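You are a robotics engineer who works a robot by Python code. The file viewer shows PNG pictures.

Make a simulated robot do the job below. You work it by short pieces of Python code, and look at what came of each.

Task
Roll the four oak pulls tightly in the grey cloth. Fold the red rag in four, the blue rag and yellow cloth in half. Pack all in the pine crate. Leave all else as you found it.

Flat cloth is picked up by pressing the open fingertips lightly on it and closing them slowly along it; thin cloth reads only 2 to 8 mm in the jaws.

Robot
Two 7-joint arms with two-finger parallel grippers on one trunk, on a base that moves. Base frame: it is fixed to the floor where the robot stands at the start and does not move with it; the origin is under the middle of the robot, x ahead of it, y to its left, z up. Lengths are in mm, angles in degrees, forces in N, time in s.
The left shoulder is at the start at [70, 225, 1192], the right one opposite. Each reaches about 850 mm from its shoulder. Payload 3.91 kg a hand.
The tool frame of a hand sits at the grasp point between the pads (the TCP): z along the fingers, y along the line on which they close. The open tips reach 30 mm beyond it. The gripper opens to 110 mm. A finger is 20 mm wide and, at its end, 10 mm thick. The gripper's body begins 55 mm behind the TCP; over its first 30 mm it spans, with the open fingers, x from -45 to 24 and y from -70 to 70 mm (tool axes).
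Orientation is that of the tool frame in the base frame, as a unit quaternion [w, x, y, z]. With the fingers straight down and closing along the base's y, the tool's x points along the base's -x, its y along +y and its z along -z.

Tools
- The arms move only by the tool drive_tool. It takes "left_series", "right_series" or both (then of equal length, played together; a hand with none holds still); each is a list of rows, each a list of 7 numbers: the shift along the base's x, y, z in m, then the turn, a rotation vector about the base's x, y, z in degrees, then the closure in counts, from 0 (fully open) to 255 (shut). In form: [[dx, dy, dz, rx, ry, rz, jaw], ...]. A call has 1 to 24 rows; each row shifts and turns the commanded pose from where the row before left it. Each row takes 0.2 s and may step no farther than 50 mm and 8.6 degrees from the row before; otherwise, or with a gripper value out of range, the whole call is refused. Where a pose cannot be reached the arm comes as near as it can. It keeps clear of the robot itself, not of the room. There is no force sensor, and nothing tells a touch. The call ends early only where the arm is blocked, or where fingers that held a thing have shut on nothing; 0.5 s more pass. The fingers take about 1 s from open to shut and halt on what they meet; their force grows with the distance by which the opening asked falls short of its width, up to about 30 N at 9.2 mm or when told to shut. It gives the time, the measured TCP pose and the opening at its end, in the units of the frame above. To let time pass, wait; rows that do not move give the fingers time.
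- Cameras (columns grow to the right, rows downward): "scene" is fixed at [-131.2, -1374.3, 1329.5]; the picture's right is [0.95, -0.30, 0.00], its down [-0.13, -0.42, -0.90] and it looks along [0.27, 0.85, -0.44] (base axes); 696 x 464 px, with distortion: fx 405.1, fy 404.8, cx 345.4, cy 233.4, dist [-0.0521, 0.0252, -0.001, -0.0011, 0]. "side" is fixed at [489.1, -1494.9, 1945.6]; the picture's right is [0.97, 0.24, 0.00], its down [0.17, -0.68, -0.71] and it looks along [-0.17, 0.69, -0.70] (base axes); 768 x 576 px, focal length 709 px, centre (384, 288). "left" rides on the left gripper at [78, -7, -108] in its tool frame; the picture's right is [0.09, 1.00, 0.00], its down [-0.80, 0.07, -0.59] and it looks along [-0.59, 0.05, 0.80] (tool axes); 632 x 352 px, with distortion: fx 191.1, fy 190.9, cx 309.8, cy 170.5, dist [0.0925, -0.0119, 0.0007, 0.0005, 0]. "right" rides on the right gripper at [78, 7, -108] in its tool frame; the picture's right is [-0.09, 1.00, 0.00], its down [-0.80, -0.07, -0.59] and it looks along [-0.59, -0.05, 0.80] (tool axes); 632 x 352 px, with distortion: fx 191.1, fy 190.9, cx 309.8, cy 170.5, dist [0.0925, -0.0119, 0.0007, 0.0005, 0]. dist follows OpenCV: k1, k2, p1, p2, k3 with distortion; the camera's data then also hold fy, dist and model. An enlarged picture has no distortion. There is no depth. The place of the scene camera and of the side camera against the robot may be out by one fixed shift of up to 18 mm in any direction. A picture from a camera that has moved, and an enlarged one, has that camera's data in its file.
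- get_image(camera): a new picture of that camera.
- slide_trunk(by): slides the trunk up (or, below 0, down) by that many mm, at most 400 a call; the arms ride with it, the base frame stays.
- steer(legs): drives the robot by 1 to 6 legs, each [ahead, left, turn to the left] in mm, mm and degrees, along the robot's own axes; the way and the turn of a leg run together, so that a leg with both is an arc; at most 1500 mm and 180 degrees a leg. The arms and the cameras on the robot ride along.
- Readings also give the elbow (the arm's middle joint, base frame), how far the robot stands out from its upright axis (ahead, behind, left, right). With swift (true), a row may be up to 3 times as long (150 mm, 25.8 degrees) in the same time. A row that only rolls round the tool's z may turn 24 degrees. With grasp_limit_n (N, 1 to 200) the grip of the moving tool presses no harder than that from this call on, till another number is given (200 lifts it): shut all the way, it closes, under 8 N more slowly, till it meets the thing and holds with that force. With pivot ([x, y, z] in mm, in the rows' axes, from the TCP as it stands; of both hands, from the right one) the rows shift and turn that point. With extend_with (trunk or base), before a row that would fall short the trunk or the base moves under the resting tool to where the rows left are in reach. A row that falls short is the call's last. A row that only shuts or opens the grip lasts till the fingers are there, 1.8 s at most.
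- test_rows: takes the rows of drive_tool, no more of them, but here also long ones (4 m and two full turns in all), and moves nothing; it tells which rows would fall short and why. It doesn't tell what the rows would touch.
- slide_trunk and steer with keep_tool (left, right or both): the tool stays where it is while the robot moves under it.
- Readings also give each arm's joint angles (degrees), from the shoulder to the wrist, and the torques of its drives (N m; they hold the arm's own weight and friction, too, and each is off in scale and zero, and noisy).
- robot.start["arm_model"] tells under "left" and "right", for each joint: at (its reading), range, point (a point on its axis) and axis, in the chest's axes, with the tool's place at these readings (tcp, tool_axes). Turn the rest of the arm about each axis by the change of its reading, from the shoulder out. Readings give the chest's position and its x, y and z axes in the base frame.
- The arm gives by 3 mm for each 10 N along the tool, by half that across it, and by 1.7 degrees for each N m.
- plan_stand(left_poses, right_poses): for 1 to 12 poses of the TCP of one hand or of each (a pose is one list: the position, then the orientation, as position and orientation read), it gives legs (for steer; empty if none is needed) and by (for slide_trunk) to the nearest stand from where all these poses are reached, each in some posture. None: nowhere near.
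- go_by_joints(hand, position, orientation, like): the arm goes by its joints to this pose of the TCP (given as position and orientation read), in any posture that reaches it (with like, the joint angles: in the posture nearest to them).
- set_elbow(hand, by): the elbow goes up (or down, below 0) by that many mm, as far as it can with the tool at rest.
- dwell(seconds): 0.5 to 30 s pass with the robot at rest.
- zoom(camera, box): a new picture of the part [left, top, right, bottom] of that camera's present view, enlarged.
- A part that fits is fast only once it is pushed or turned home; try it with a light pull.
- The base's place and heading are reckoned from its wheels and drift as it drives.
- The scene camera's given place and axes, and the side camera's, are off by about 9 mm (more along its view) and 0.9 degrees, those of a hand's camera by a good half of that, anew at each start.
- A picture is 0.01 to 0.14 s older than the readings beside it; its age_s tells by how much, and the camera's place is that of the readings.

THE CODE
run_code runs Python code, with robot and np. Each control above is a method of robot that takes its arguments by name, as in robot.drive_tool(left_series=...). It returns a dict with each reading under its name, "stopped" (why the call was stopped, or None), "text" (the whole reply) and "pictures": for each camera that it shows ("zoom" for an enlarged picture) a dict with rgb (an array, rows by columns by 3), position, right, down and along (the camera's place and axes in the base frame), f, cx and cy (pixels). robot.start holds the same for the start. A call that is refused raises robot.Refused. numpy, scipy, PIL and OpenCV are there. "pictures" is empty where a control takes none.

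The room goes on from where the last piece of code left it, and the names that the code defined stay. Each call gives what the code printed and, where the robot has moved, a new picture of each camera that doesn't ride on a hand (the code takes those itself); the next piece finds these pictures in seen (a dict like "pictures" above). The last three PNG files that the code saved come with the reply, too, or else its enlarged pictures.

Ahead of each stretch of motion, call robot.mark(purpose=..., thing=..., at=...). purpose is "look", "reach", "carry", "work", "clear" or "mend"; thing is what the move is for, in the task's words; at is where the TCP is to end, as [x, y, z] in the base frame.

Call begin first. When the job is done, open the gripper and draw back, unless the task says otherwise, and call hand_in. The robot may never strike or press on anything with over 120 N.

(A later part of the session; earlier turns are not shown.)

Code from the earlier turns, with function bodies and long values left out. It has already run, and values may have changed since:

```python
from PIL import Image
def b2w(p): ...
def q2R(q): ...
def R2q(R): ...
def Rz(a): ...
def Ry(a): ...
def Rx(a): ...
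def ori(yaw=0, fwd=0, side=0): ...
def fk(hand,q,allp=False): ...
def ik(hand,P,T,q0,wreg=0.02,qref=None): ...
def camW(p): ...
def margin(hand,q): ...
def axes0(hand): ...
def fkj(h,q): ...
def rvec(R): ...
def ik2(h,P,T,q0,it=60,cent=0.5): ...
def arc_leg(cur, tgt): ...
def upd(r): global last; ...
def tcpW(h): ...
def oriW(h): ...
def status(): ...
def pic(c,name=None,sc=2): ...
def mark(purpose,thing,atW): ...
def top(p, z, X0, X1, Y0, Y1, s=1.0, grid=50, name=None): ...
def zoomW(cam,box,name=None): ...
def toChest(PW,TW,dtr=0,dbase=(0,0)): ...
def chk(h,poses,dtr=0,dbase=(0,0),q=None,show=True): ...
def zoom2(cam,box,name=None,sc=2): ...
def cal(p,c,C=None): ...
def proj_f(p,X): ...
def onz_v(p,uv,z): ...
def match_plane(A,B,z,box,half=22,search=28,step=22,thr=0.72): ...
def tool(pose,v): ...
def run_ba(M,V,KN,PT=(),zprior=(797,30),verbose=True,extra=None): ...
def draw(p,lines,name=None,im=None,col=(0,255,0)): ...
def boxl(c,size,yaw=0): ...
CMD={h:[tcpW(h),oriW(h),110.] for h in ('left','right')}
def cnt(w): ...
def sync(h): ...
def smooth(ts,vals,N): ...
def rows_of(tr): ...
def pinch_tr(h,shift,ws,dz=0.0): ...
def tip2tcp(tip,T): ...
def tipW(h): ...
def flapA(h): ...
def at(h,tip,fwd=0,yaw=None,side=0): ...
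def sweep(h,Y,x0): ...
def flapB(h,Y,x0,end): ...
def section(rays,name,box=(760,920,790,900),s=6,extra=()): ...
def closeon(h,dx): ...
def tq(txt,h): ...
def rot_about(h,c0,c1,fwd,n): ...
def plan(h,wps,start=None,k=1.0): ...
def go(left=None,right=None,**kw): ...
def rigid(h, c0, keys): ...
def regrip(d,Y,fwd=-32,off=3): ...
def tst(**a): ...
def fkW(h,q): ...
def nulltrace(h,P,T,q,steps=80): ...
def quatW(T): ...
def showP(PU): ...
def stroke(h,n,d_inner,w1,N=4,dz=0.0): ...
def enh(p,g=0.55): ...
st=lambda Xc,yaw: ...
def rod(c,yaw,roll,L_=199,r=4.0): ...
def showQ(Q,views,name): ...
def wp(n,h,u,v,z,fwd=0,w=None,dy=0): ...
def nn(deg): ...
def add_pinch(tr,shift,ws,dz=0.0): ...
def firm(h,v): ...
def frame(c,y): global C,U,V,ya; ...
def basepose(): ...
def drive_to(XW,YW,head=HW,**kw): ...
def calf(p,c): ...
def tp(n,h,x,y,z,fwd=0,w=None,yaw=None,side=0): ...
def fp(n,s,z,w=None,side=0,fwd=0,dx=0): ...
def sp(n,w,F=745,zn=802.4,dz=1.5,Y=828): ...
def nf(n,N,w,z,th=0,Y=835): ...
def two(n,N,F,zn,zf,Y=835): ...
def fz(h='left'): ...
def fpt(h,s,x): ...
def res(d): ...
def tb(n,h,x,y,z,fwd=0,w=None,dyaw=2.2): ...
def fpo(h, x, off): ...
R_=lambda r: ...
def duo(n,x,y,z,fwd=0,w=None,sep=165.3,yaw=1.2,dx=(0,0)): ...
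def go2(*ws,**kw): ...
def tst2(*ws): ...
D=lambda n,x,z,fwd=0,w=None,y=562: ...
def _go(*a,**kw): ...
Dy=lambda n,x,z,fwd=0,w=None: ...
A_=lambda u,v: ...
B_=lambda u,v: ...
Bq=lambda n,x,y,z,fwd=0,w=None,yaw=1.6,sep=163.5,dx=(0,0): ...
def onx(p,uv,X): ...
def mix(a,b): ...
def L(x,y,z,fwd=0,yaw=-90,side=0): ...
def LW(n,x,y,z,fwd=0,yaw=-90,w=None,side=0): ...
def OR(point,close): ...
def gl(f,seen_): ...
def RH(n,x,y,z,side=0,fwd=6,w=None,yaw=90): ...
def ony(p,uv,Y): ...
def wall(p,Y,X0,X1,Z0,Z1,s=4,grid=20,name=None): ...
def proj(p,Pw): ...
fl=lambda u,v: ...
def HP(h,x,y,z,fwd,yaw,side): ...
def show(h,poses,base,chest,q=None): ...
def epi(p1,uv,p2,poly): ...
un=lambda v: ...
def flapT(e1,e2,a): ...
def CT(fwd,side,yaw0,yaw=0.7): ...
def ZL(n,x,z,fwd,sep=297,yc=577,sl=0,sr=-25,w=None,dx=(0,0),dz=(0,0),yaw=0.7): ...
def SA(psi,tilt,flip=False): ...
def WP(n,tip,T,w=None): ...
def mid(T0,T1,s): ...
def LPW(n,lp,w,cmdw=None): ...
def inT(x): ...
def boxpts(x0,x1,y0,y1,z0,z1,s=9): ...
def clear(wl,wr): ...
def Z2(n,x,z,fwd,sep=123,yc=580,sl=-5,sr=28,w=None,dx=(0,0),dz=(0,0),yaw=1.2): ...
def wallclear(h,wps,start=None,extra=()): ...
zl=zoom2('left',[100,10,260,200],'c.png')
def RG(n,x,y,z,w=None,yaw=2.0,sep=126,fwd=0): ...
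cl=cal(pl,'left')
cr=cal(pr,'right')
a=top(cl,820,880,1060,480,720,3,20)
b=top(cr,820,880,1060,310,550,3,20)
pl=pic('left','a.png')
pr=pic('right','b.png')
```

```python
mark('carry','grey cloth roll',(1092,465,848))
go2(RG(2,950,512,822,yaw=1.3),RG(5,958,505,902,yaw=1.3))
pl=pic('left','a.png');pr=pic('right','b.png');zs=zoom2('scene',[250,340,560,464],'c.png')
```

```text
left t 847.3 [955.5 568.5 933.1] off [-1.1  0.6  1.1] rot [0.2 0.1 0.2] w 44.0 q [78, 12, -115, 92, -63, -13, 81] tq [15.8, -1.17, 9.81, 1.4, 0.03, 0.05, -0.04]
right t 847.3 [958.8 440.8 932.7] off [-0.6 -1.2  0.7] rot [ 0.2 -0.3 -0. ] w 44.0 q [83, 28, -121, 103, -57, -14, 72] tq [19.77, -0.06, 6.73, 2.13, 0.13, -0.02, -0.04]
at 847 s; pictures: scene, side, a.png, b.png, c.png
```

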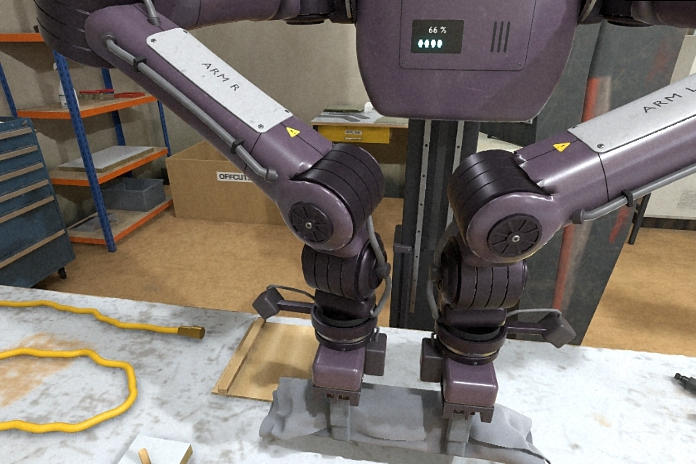

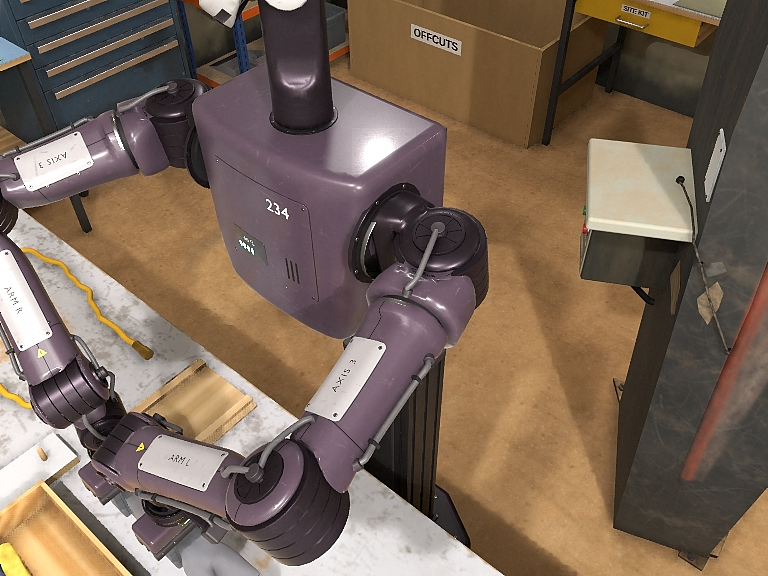

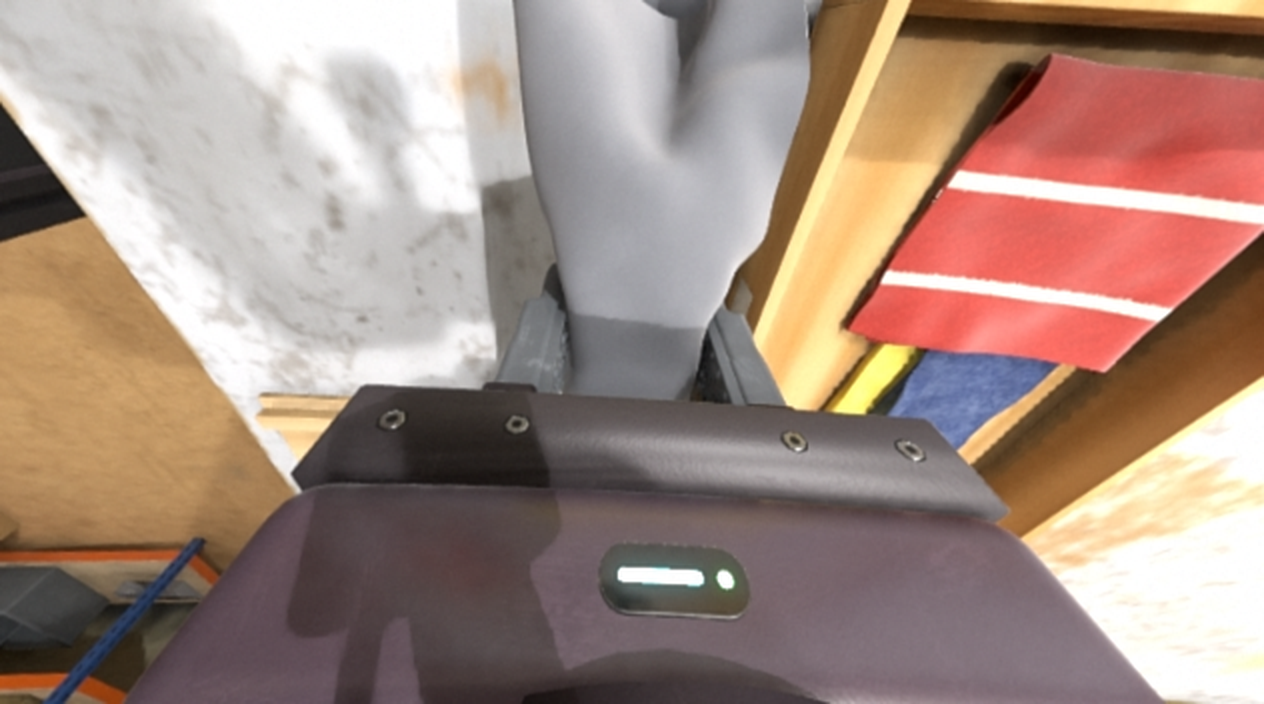

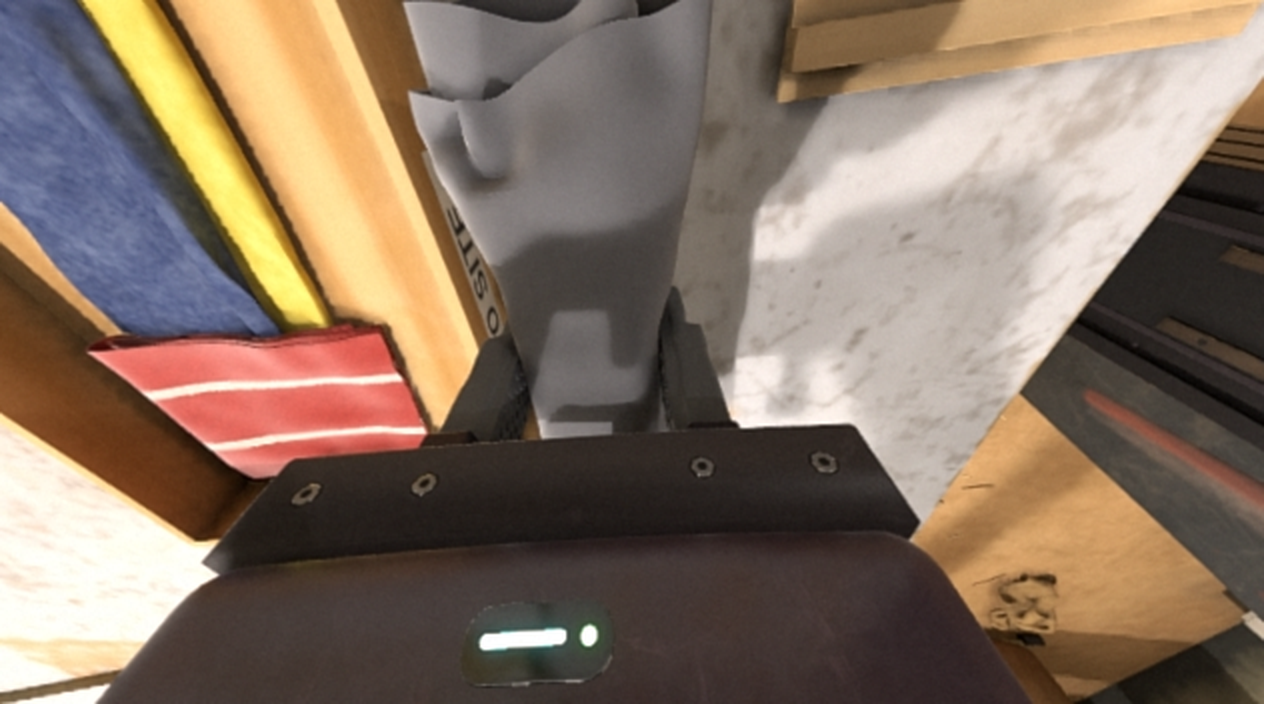

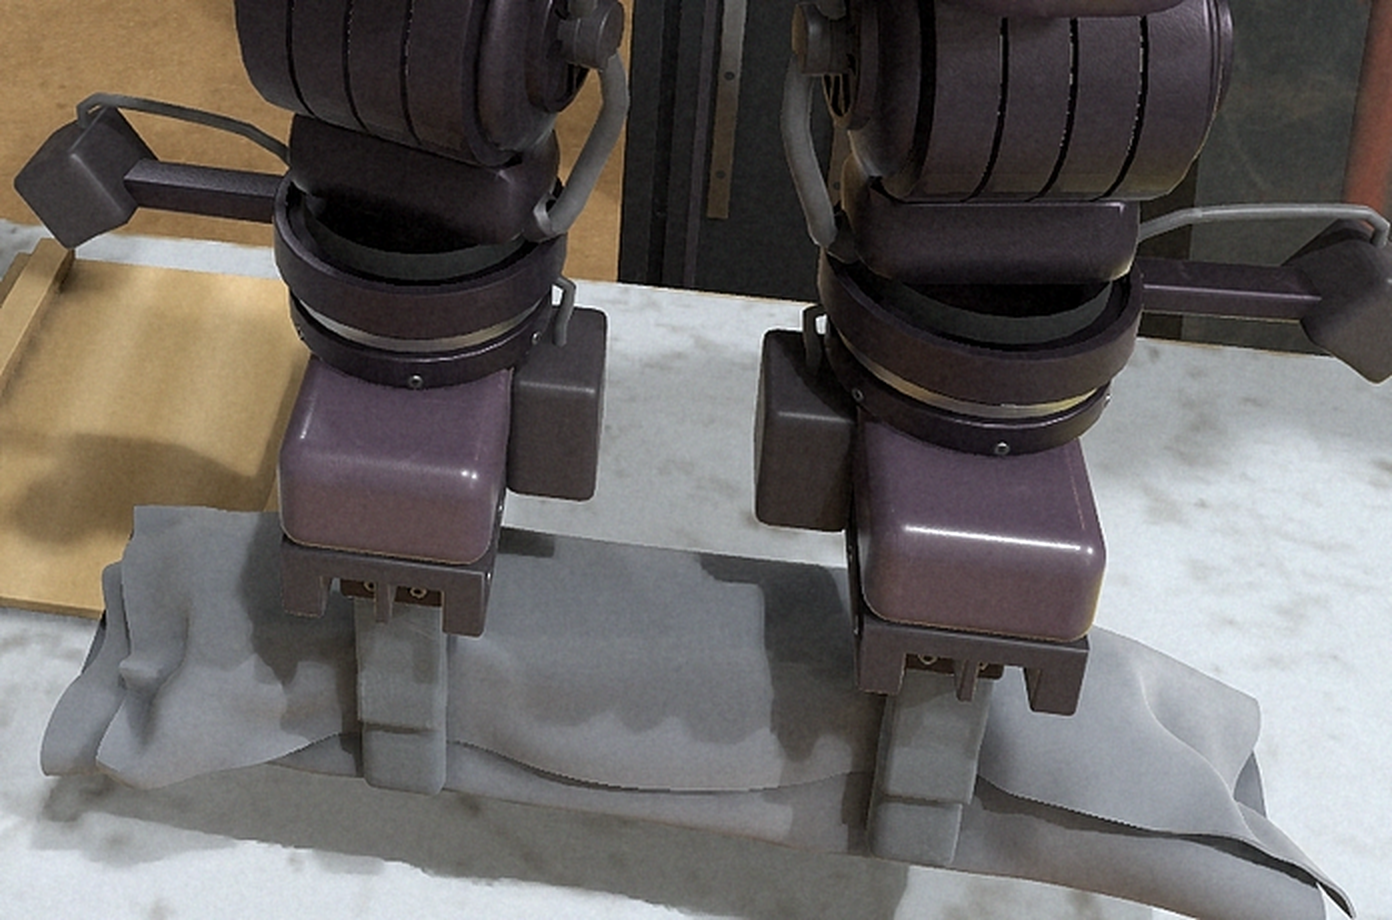

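```python
put=[RG(4,1040,482,912,yaw=1.2),RG(3,1088,466,893,yaw=1.2),RG(3,1091,465,850,yaw=1.2),RG(4,1091.5,465,815,yaw=1.2)]
for h in('left','right'): print(h,wallclear(h,[w[h] for w in put],start=[CMD[h][0],CMD[h][1],52.]))
print(tst(left=[w['left'] for w in put],right=[w['right'] for w in put]))
```

```text
left [57, 51, 50, 52, 53, 51, 43, 34, 21, 5, 1, 2, 2, 2, 2]
right [55, 50, 50, 53, 53, 51, 43, 34, 22, 6, 4, 4, 4, 5, 5]
every row is in reach
at 847 s; pictures: scene, side
```

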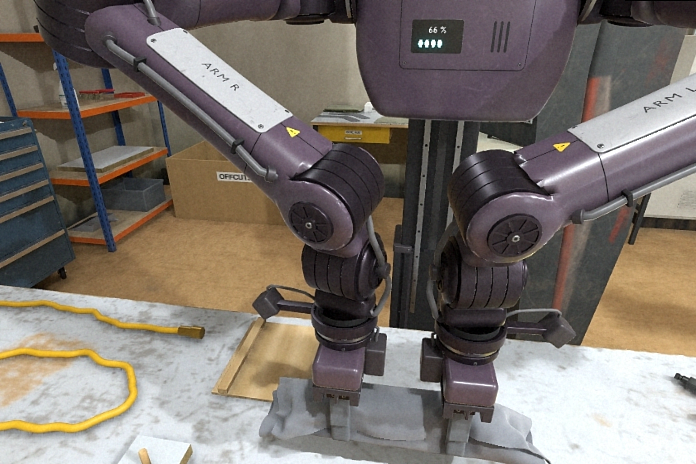

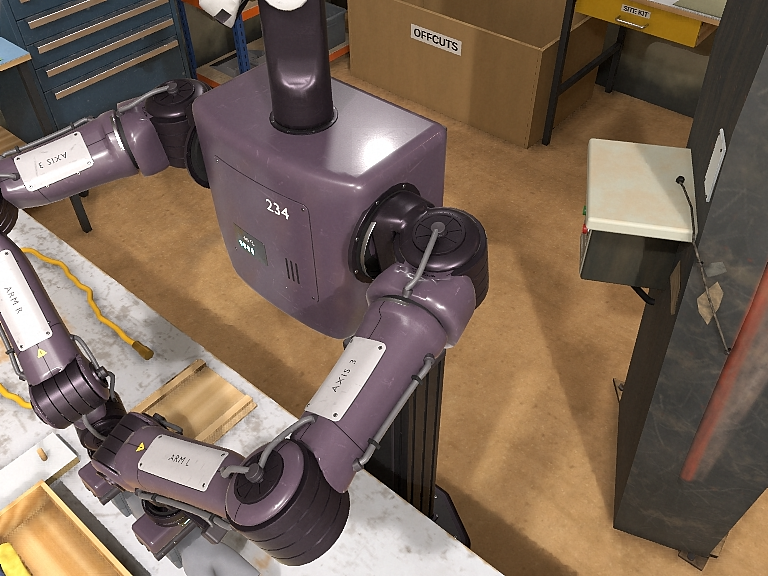

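```python
go2(RG(4,1035,484,912,yaw=1.2),RG(4,1092,465,885,yaw=1.2))
pl=pic('left','a.png');pr=pic('right','b.png');cl=cal(pl,'left');cr=cal(pr,'right')
a=top(cl,859,1010,1190,480,700,3,20);b=top(cr,859,1010,1190,240,460,3,20)
Image.fromarray(np.hstack([a,b])).save('c.png')
```

```text
left t 850.1 [1089.9  527.9  915.4] off [-0.8 -0.   0.4] rot [ 0.1 -0.2 -0.1] w 44.0 q [76, -6, -116, 50, -62, 4, 60] tq [18.48, -3.66, 7.61, 0.08, 0.5, 0.28, -0.05]
right t 850.1 [1092.7  400.8  915. ] off [-0.6 -1.2  0. ] rot [ 0.2 -0.3 -0.1] w 44.0 q [82, 23, -122, 74, -54, 2, 53] tq [25.04, -0.7, 6.89, -0.39, 0.73, 0.45, -0.07]
at 850 s; pictures: scene, side, a.png, b.png, c.png
```

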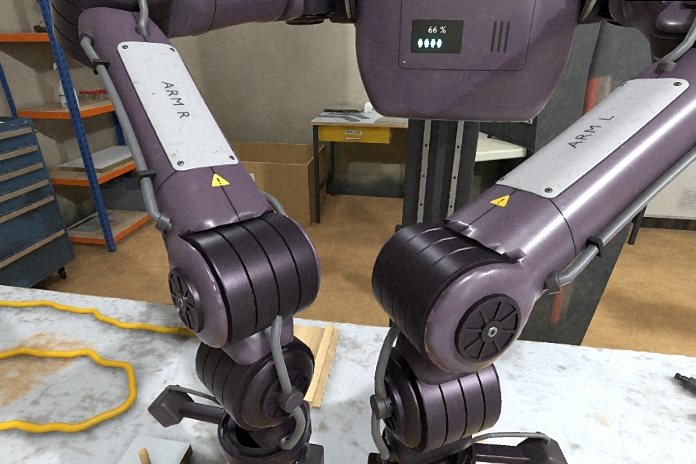

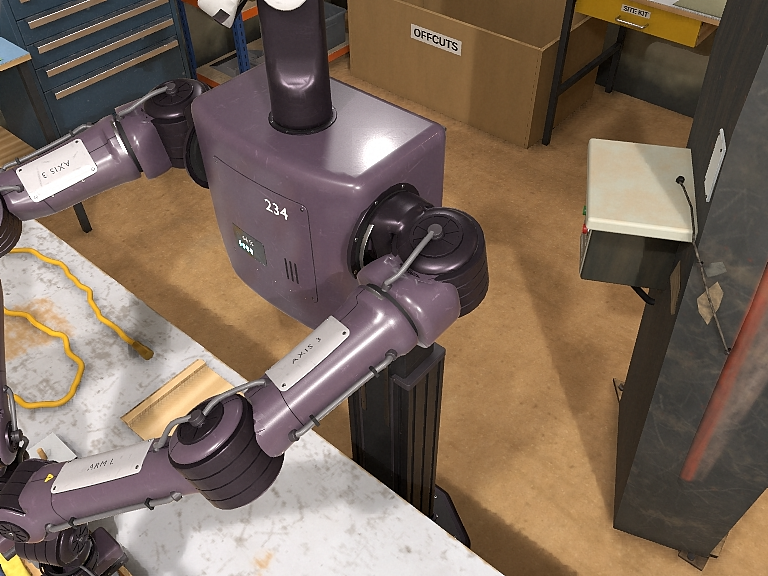

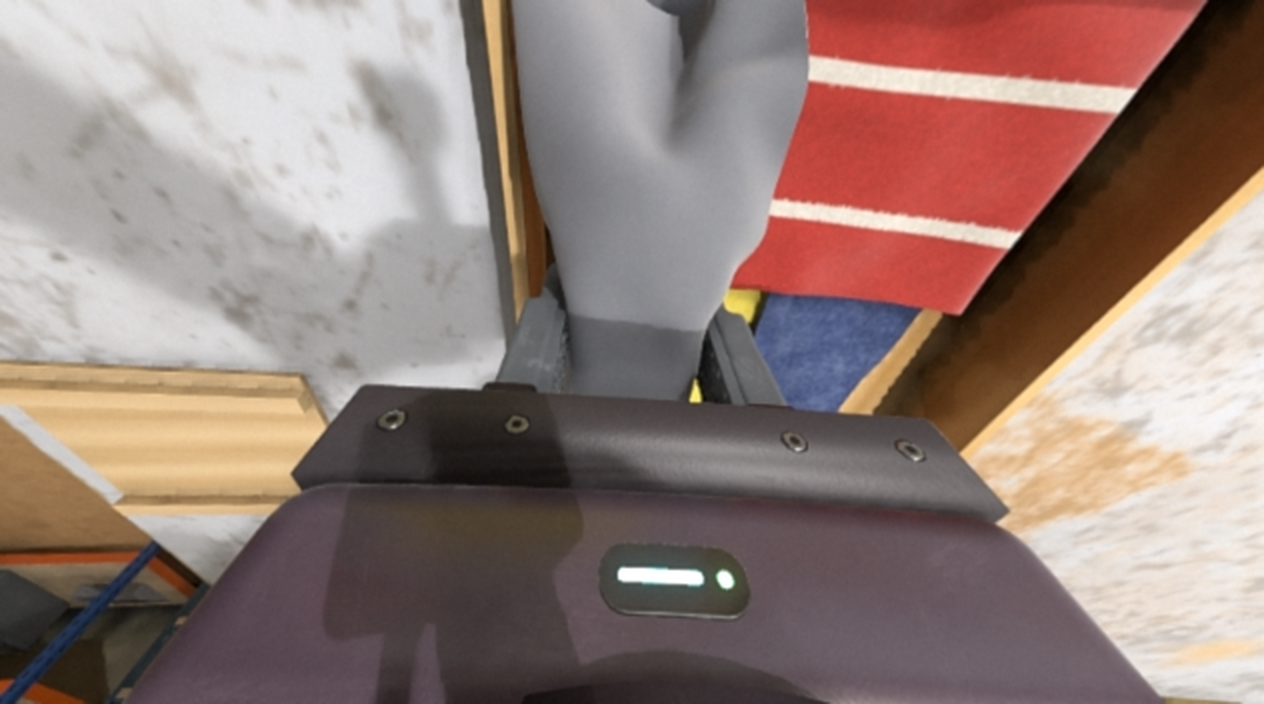

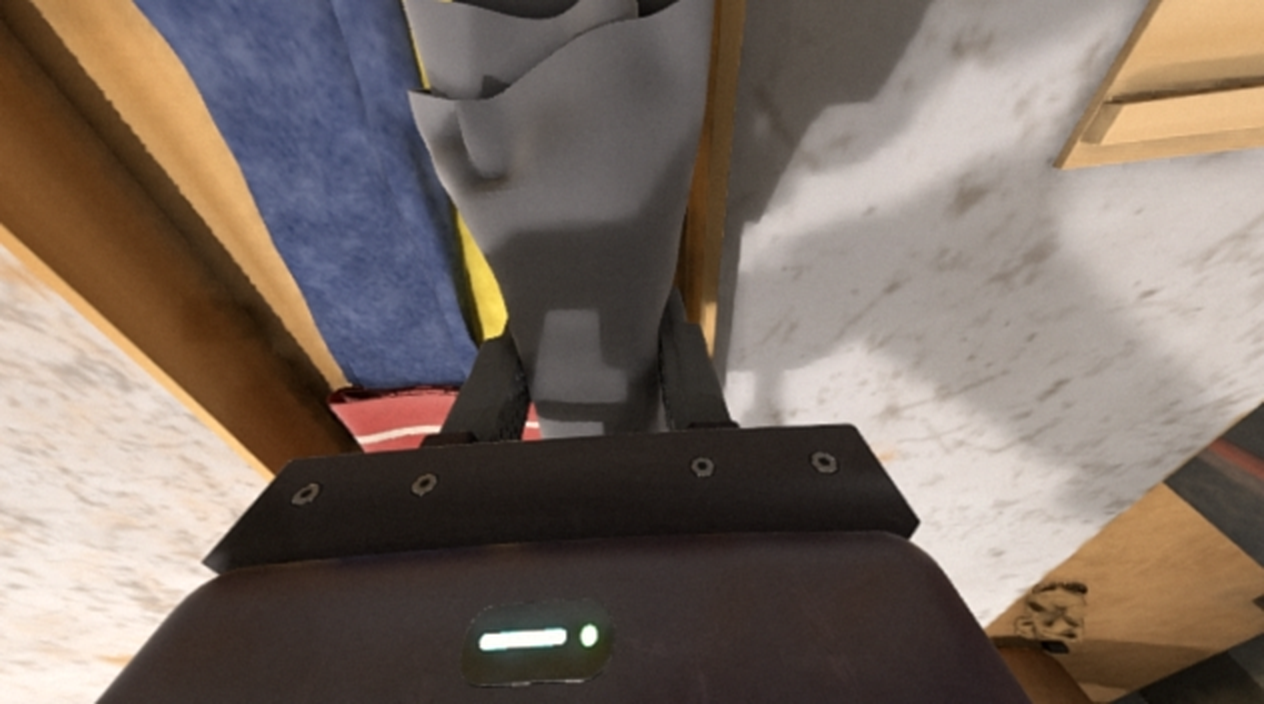

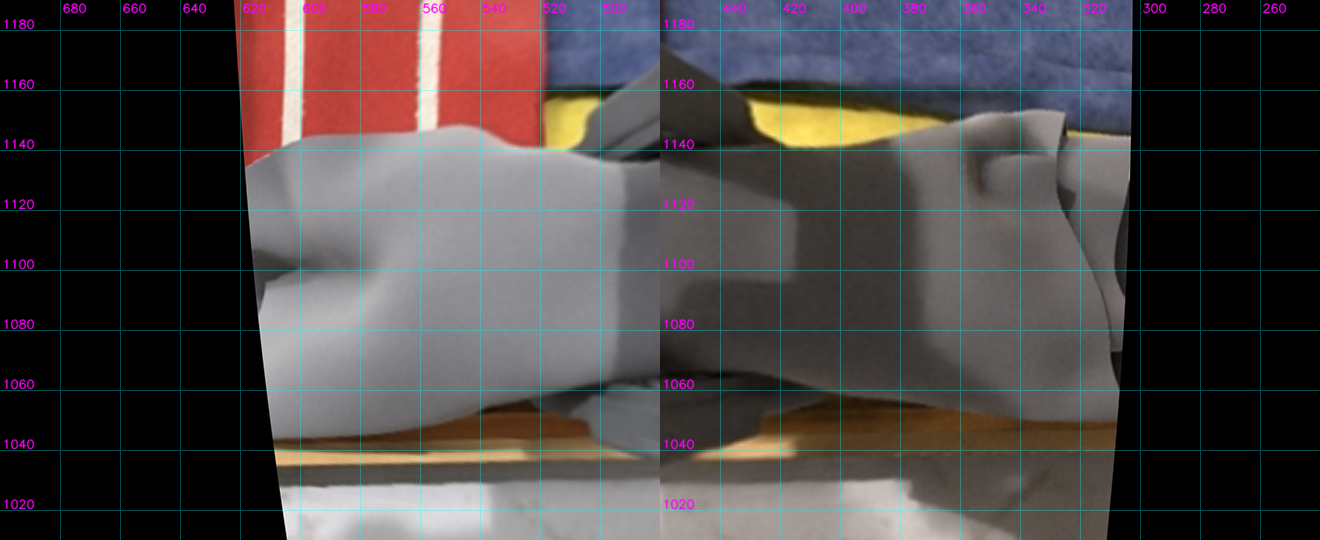

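```python
go2(RG(3,1091,465,845,yaw=1.2),RG(4,1091.5,465,815.5,yaw=1.2))
pl=pic('left','a.png');pr=pic('right','b.png')
```

```text
left t 852.1 [1090.2  527.1  845.6] off [ 0.  -0.9  0.1] rot [ 0.  -0.1 -0.1] w 44.0 q [64, -16, -123, 26, -56, 10, 53] tq [17.23, -5.28, 4.93, -1.82, 0.49, 0.08, 0.06]
right t 852.1 [1092.4  400.9  845.3] off [-0.4 -1.1 -0.2] rot [ 0.2 -0.3  0.1] w 44.0 q [73, 16, -125, 60, -47, 3, 50] tq [24.74, -0.11, 5.59, 0.2, 0.47, 0.4, -0.12]
at 852 s; pictures: scene, side, a.png, b.png
```

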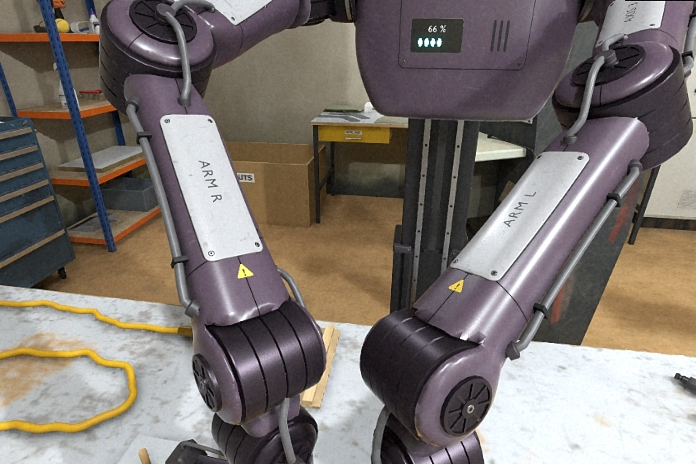

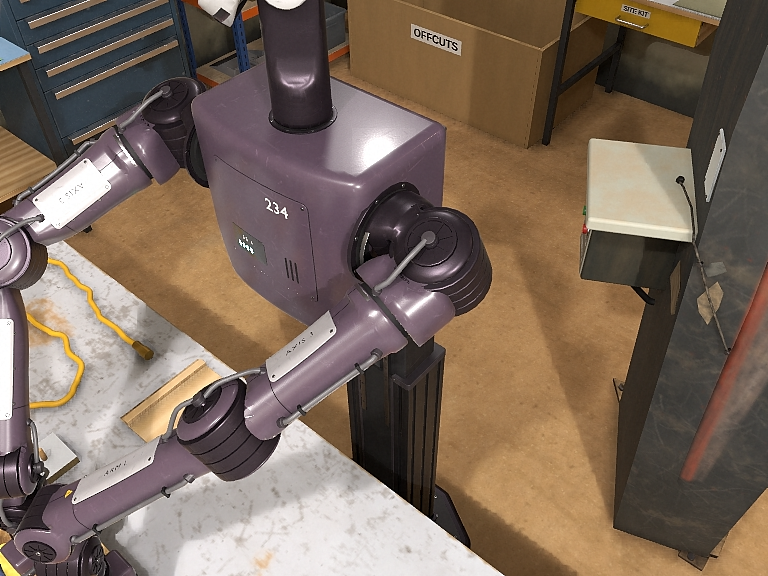

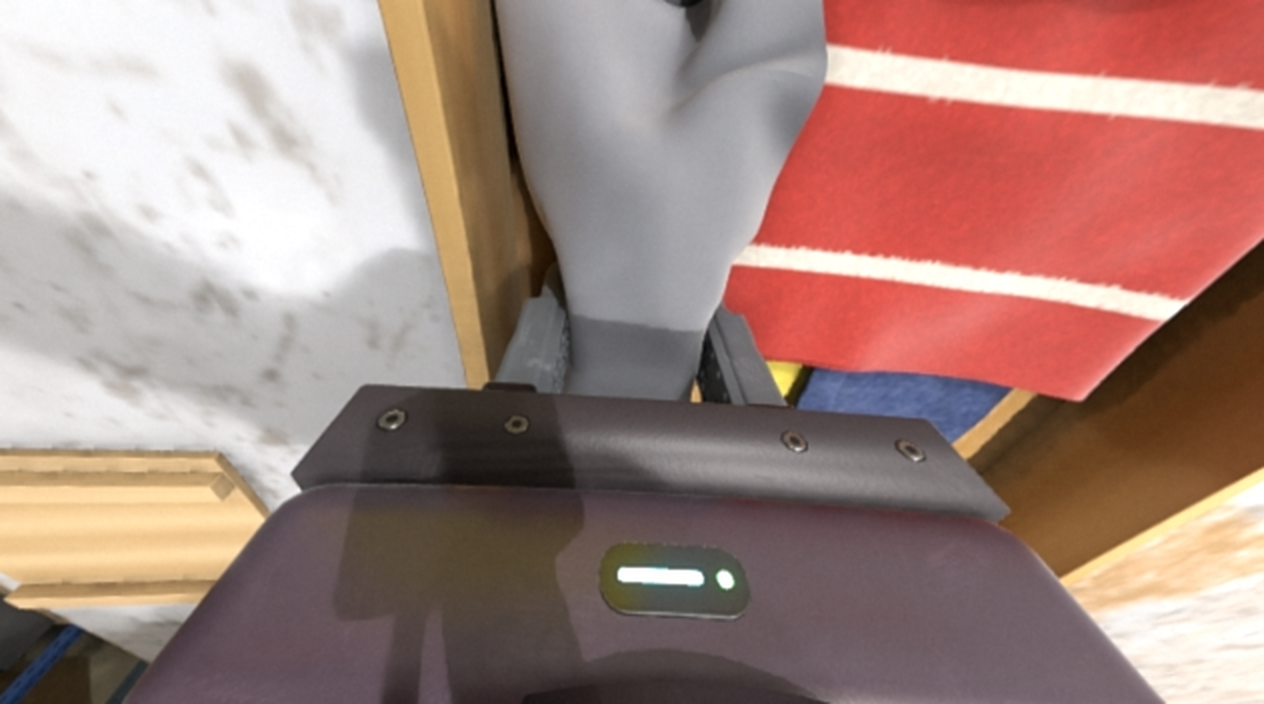

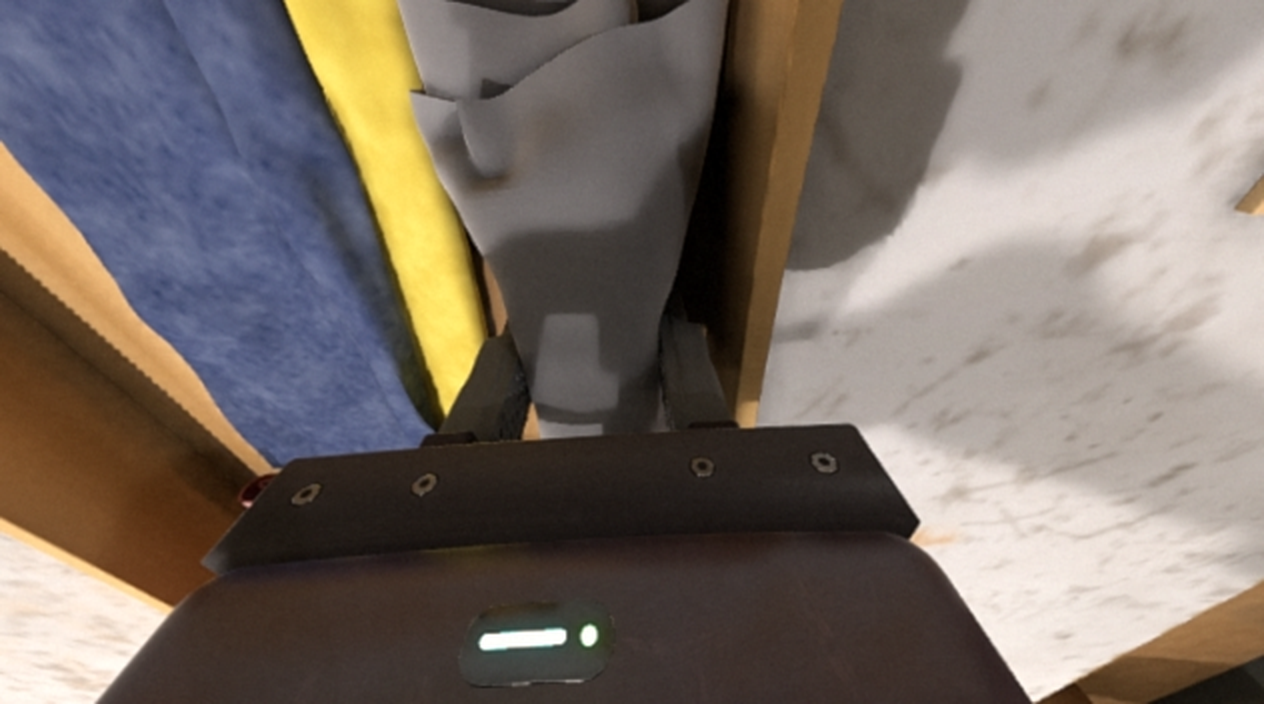

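```python
go2(RG(2,1091.5,465,813,yaw=1.2))
mark('clear','grey cloth roll',(1085,480,980))
go2(RG(4,1092.5,465,813.5,yaw=1.2,w=54))
print(last['left_gripper_width'],last['right_gripper_width'])
pl=pic('left','a.png');pr=pic('right','b.png')
```

```text
left t 852.8 [1090.5  526.8  844. ] off [ 0.4 -1.2  1. ] rot [ 0.1 -0.2 -0.2] w 44.0 q [63, -17, -124, 24, -56, 10, 52] tq [18.05, -5.02, 3.61, -2.15, 0.53, 0.04, 0.09]
right t 852.8 [1092.3  400.7  843.8] off [-0.5 -1.3  0.8] rot [ 0.2 -0.3 -0.1] w 44.0 q [73, 16, -125, 60, -47, 3, 50] tq [23.24, 0.04, 5.17, -0.05, 0.21, 0.35, 0.0]
left t 858.8 [1091.6  526.7  843.3] off [ 0.4 -1.3 -0.2] rot [ 0.  -0.1 -0.2] w 54.0 q [64, -18, -128, 24, -54, 13, 55] tq [17.42, -3.58, 3.17, -2.33, -0.09, -0.06, 0.19]
right t 858.8 [1093.3  401.   843.4] off [-0.6 -1.  -0.1] rot [ 0.3 -0.2 -0.1] w 54.4 q [73, 16, -125, 59, -47, 4, 50] tq [24.75, 0.24, 5.05, -1.32, 0.01, 0.05, -0.04]
54.0 54.4
at 859 s; pictures: scene, side, a.png, b.png
```

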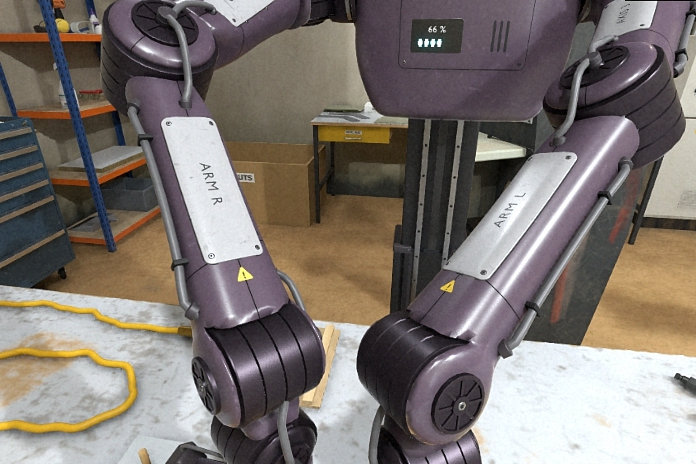

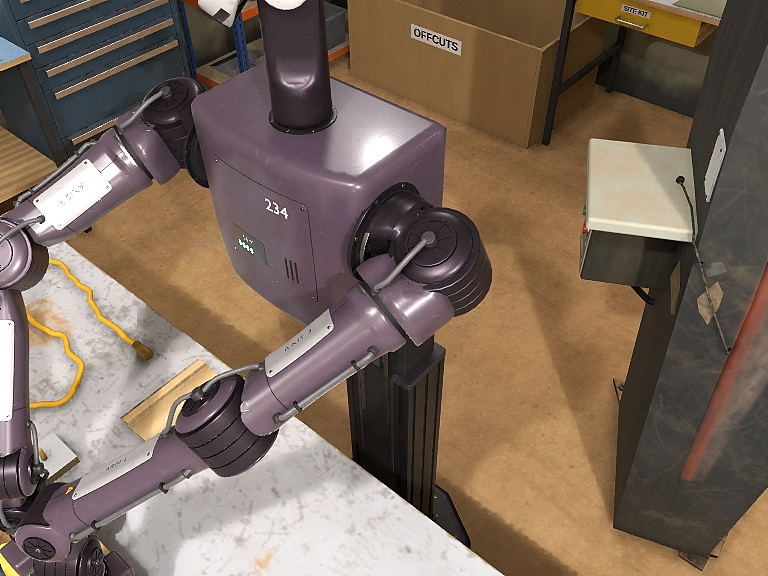

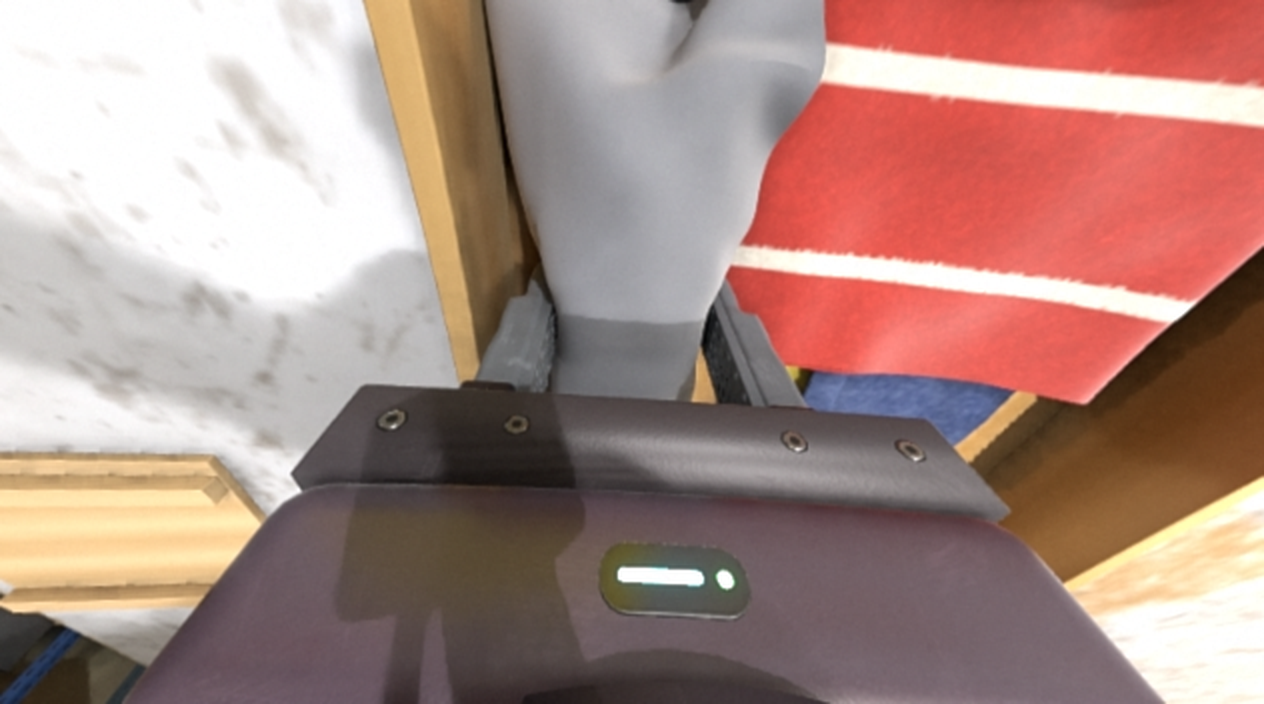

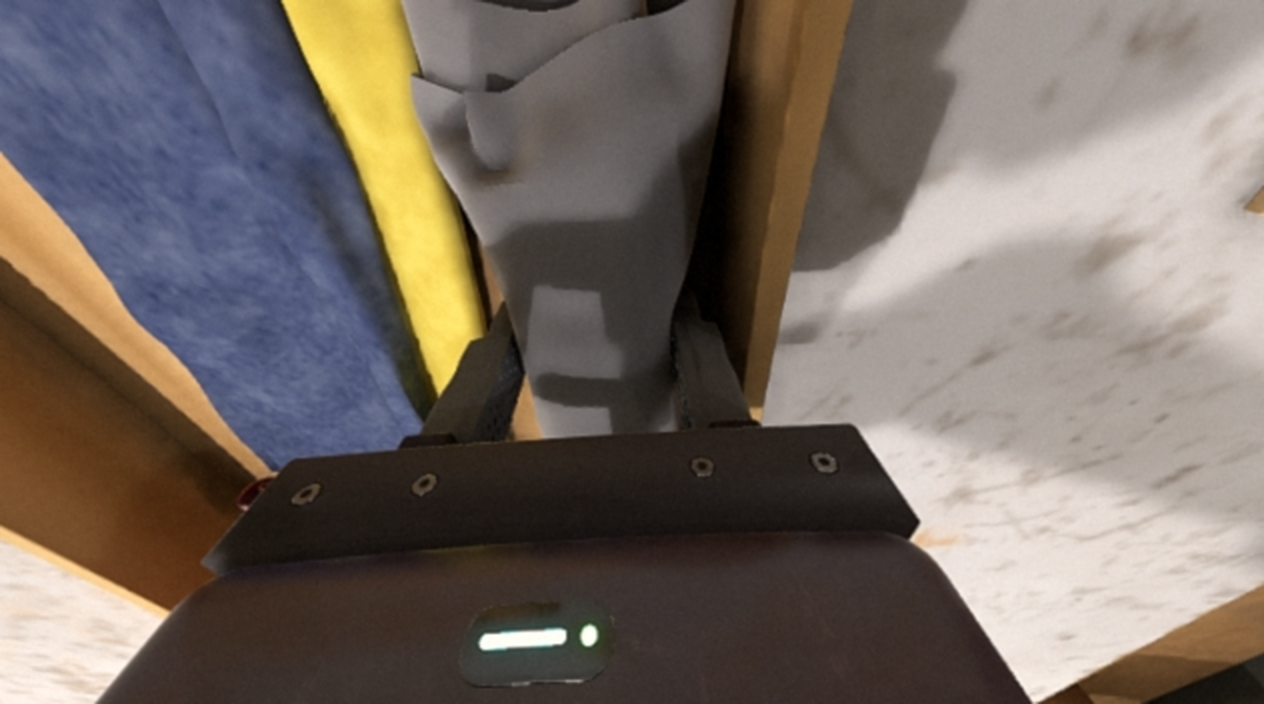

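```python
up=[RG(2,1093.5,465,826,yaw=1.2,w=56),RG(5,1104,465,834,yaw=1.2,w=78),RG(3,1105,465,872,yaw=1.2,w=80),RG(4,1100,465,950,yaw=1.2,w=86)]
print(tst(left=[w['left'] for w in up],right=[w['right'] for w in up]))
go2(*up,grasp_limit_n=200)
pl=pic('left','a.png');pr=pic('right','b.png');cl=cal(pl,'left');cr=cal(pr,'right')
a=top(cl,830,1010,1340,440,700,2.4,20);b=top(cr,830,1010,1340,240,500,2.4,20)
Image.fromarray(np.hstack([a,b])).save('c.png')
```

```text
every row is in reach
left t 862.4 [1097.2  527.8  980.5] off [-1.5 -0.2  0.5] rot [ 0.1 -0.2  0.1] w 86.0 q [83, -3, -112, 58, -68, 5, 63] tq [19.36, -0.23, 7.91, -0.98, -0.15, -0.1, 0.19]
right t 862.4 [1100.8  401.5  979.9] off [-0.5 -0.5 -0.1] rot [-0.1 -0.1 -0.1] w 84.0 q [89, 26, -119, 80, -61, 4, 56] tq [25.41, 0.17, 6.8, -1.01, 0.05, 0.01, -0.05]
at 862 s; pictures: scene, side, a.png, b.png, c.png
```

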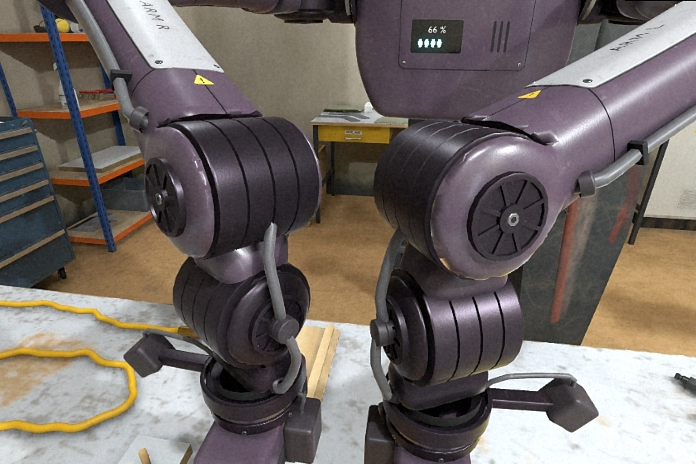

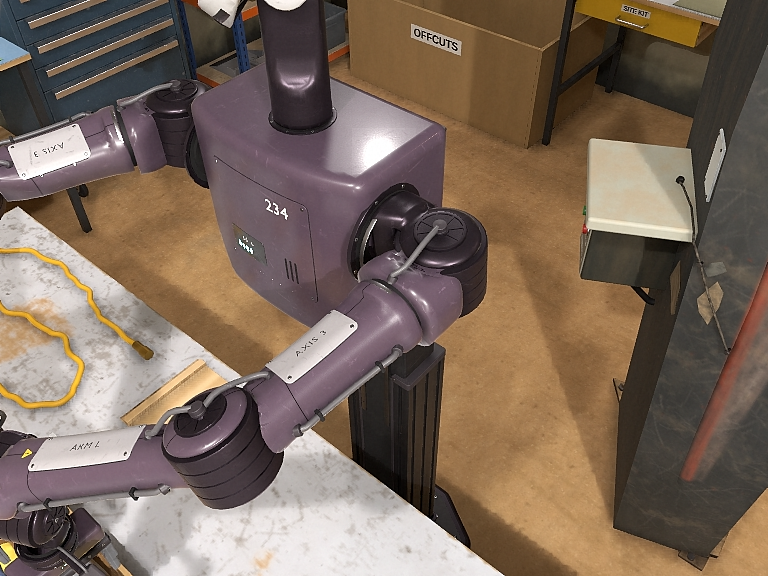

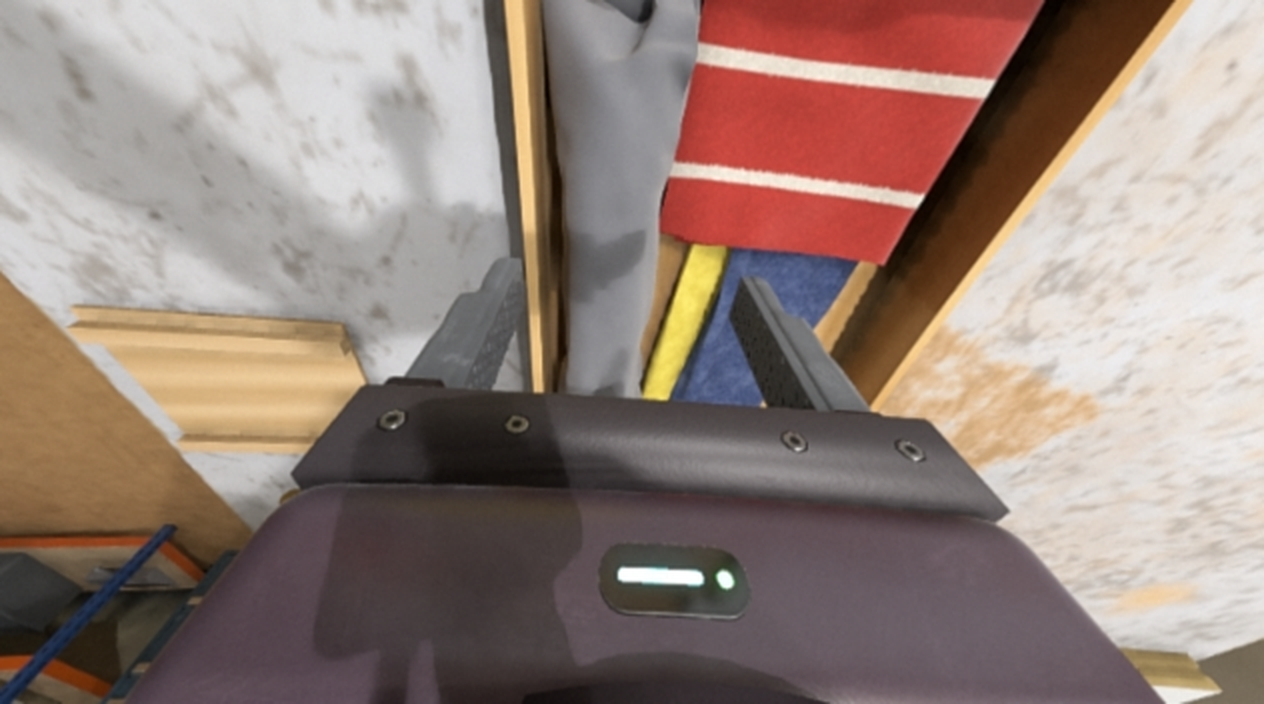

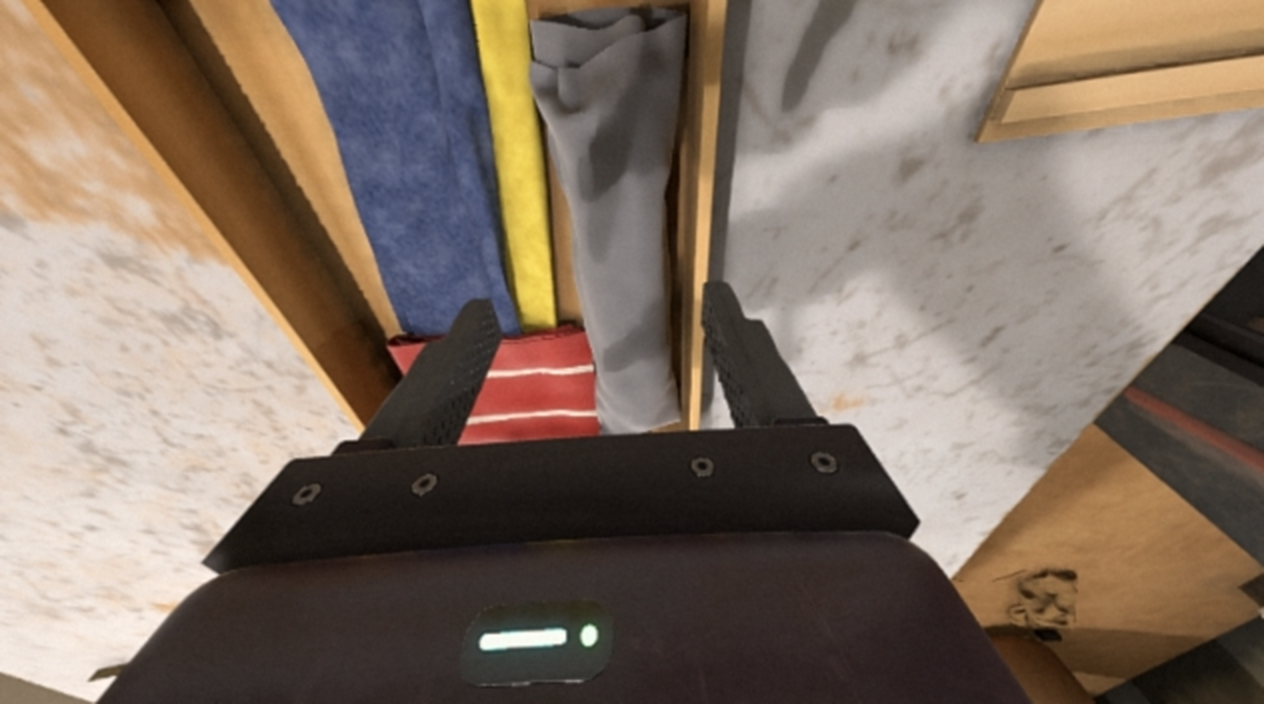

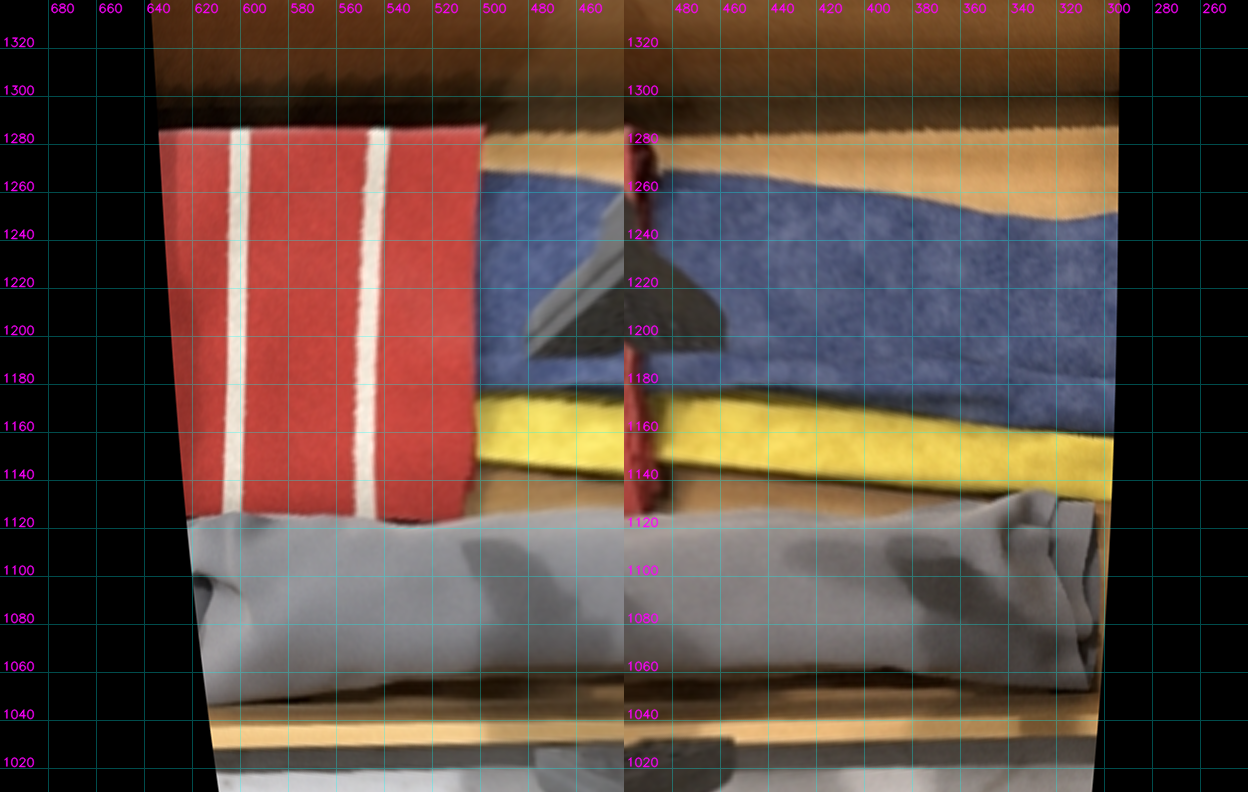

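```python
wl=[WP(9,(975,690,1075),CT(10,0,-90),100)];wr=[WP(9,(975,320,1075),CT(10,0,90),100)]
print(tst(left=wl,right=wr))
mark('clear','pine crate',(970,690,1105))
go(left=wl,right=wr)
r=upd(robot.dwell(seconds=2.0))
zl=zoom2('left',[270,30,500,215],'a.png');zr=zoom2('right',[90,0,340,200],'b.png');zd=zoom2('side',[0,440,190,576],'c.png')
```

```text
every row is in reach
left t 865.3 [ 967.1  690.9 1104.8] off [-2.7  1.   0.3] rot [ 0.2 -0.3  0. ] w 98.4 q [103, 41, -111, 126, -73, -10, 83] tq [13.59, -0.05, 8.37, -0.61, 0.06, -0.31, 0.0]
right t 865.3 [ 968.5  318.9 1105.6] off [-1.2 -1.   1.1] rot [ 0.1  0.  -0.1] w 100.0 q [110, 62, -120, 130, -71, -10, 65] tq [14.36, -1.48, 6.47, -0.56, 0.3, -0.18, 0.01]
at 867 s; pictures: scene, side, a.png, b.png, c.png
```

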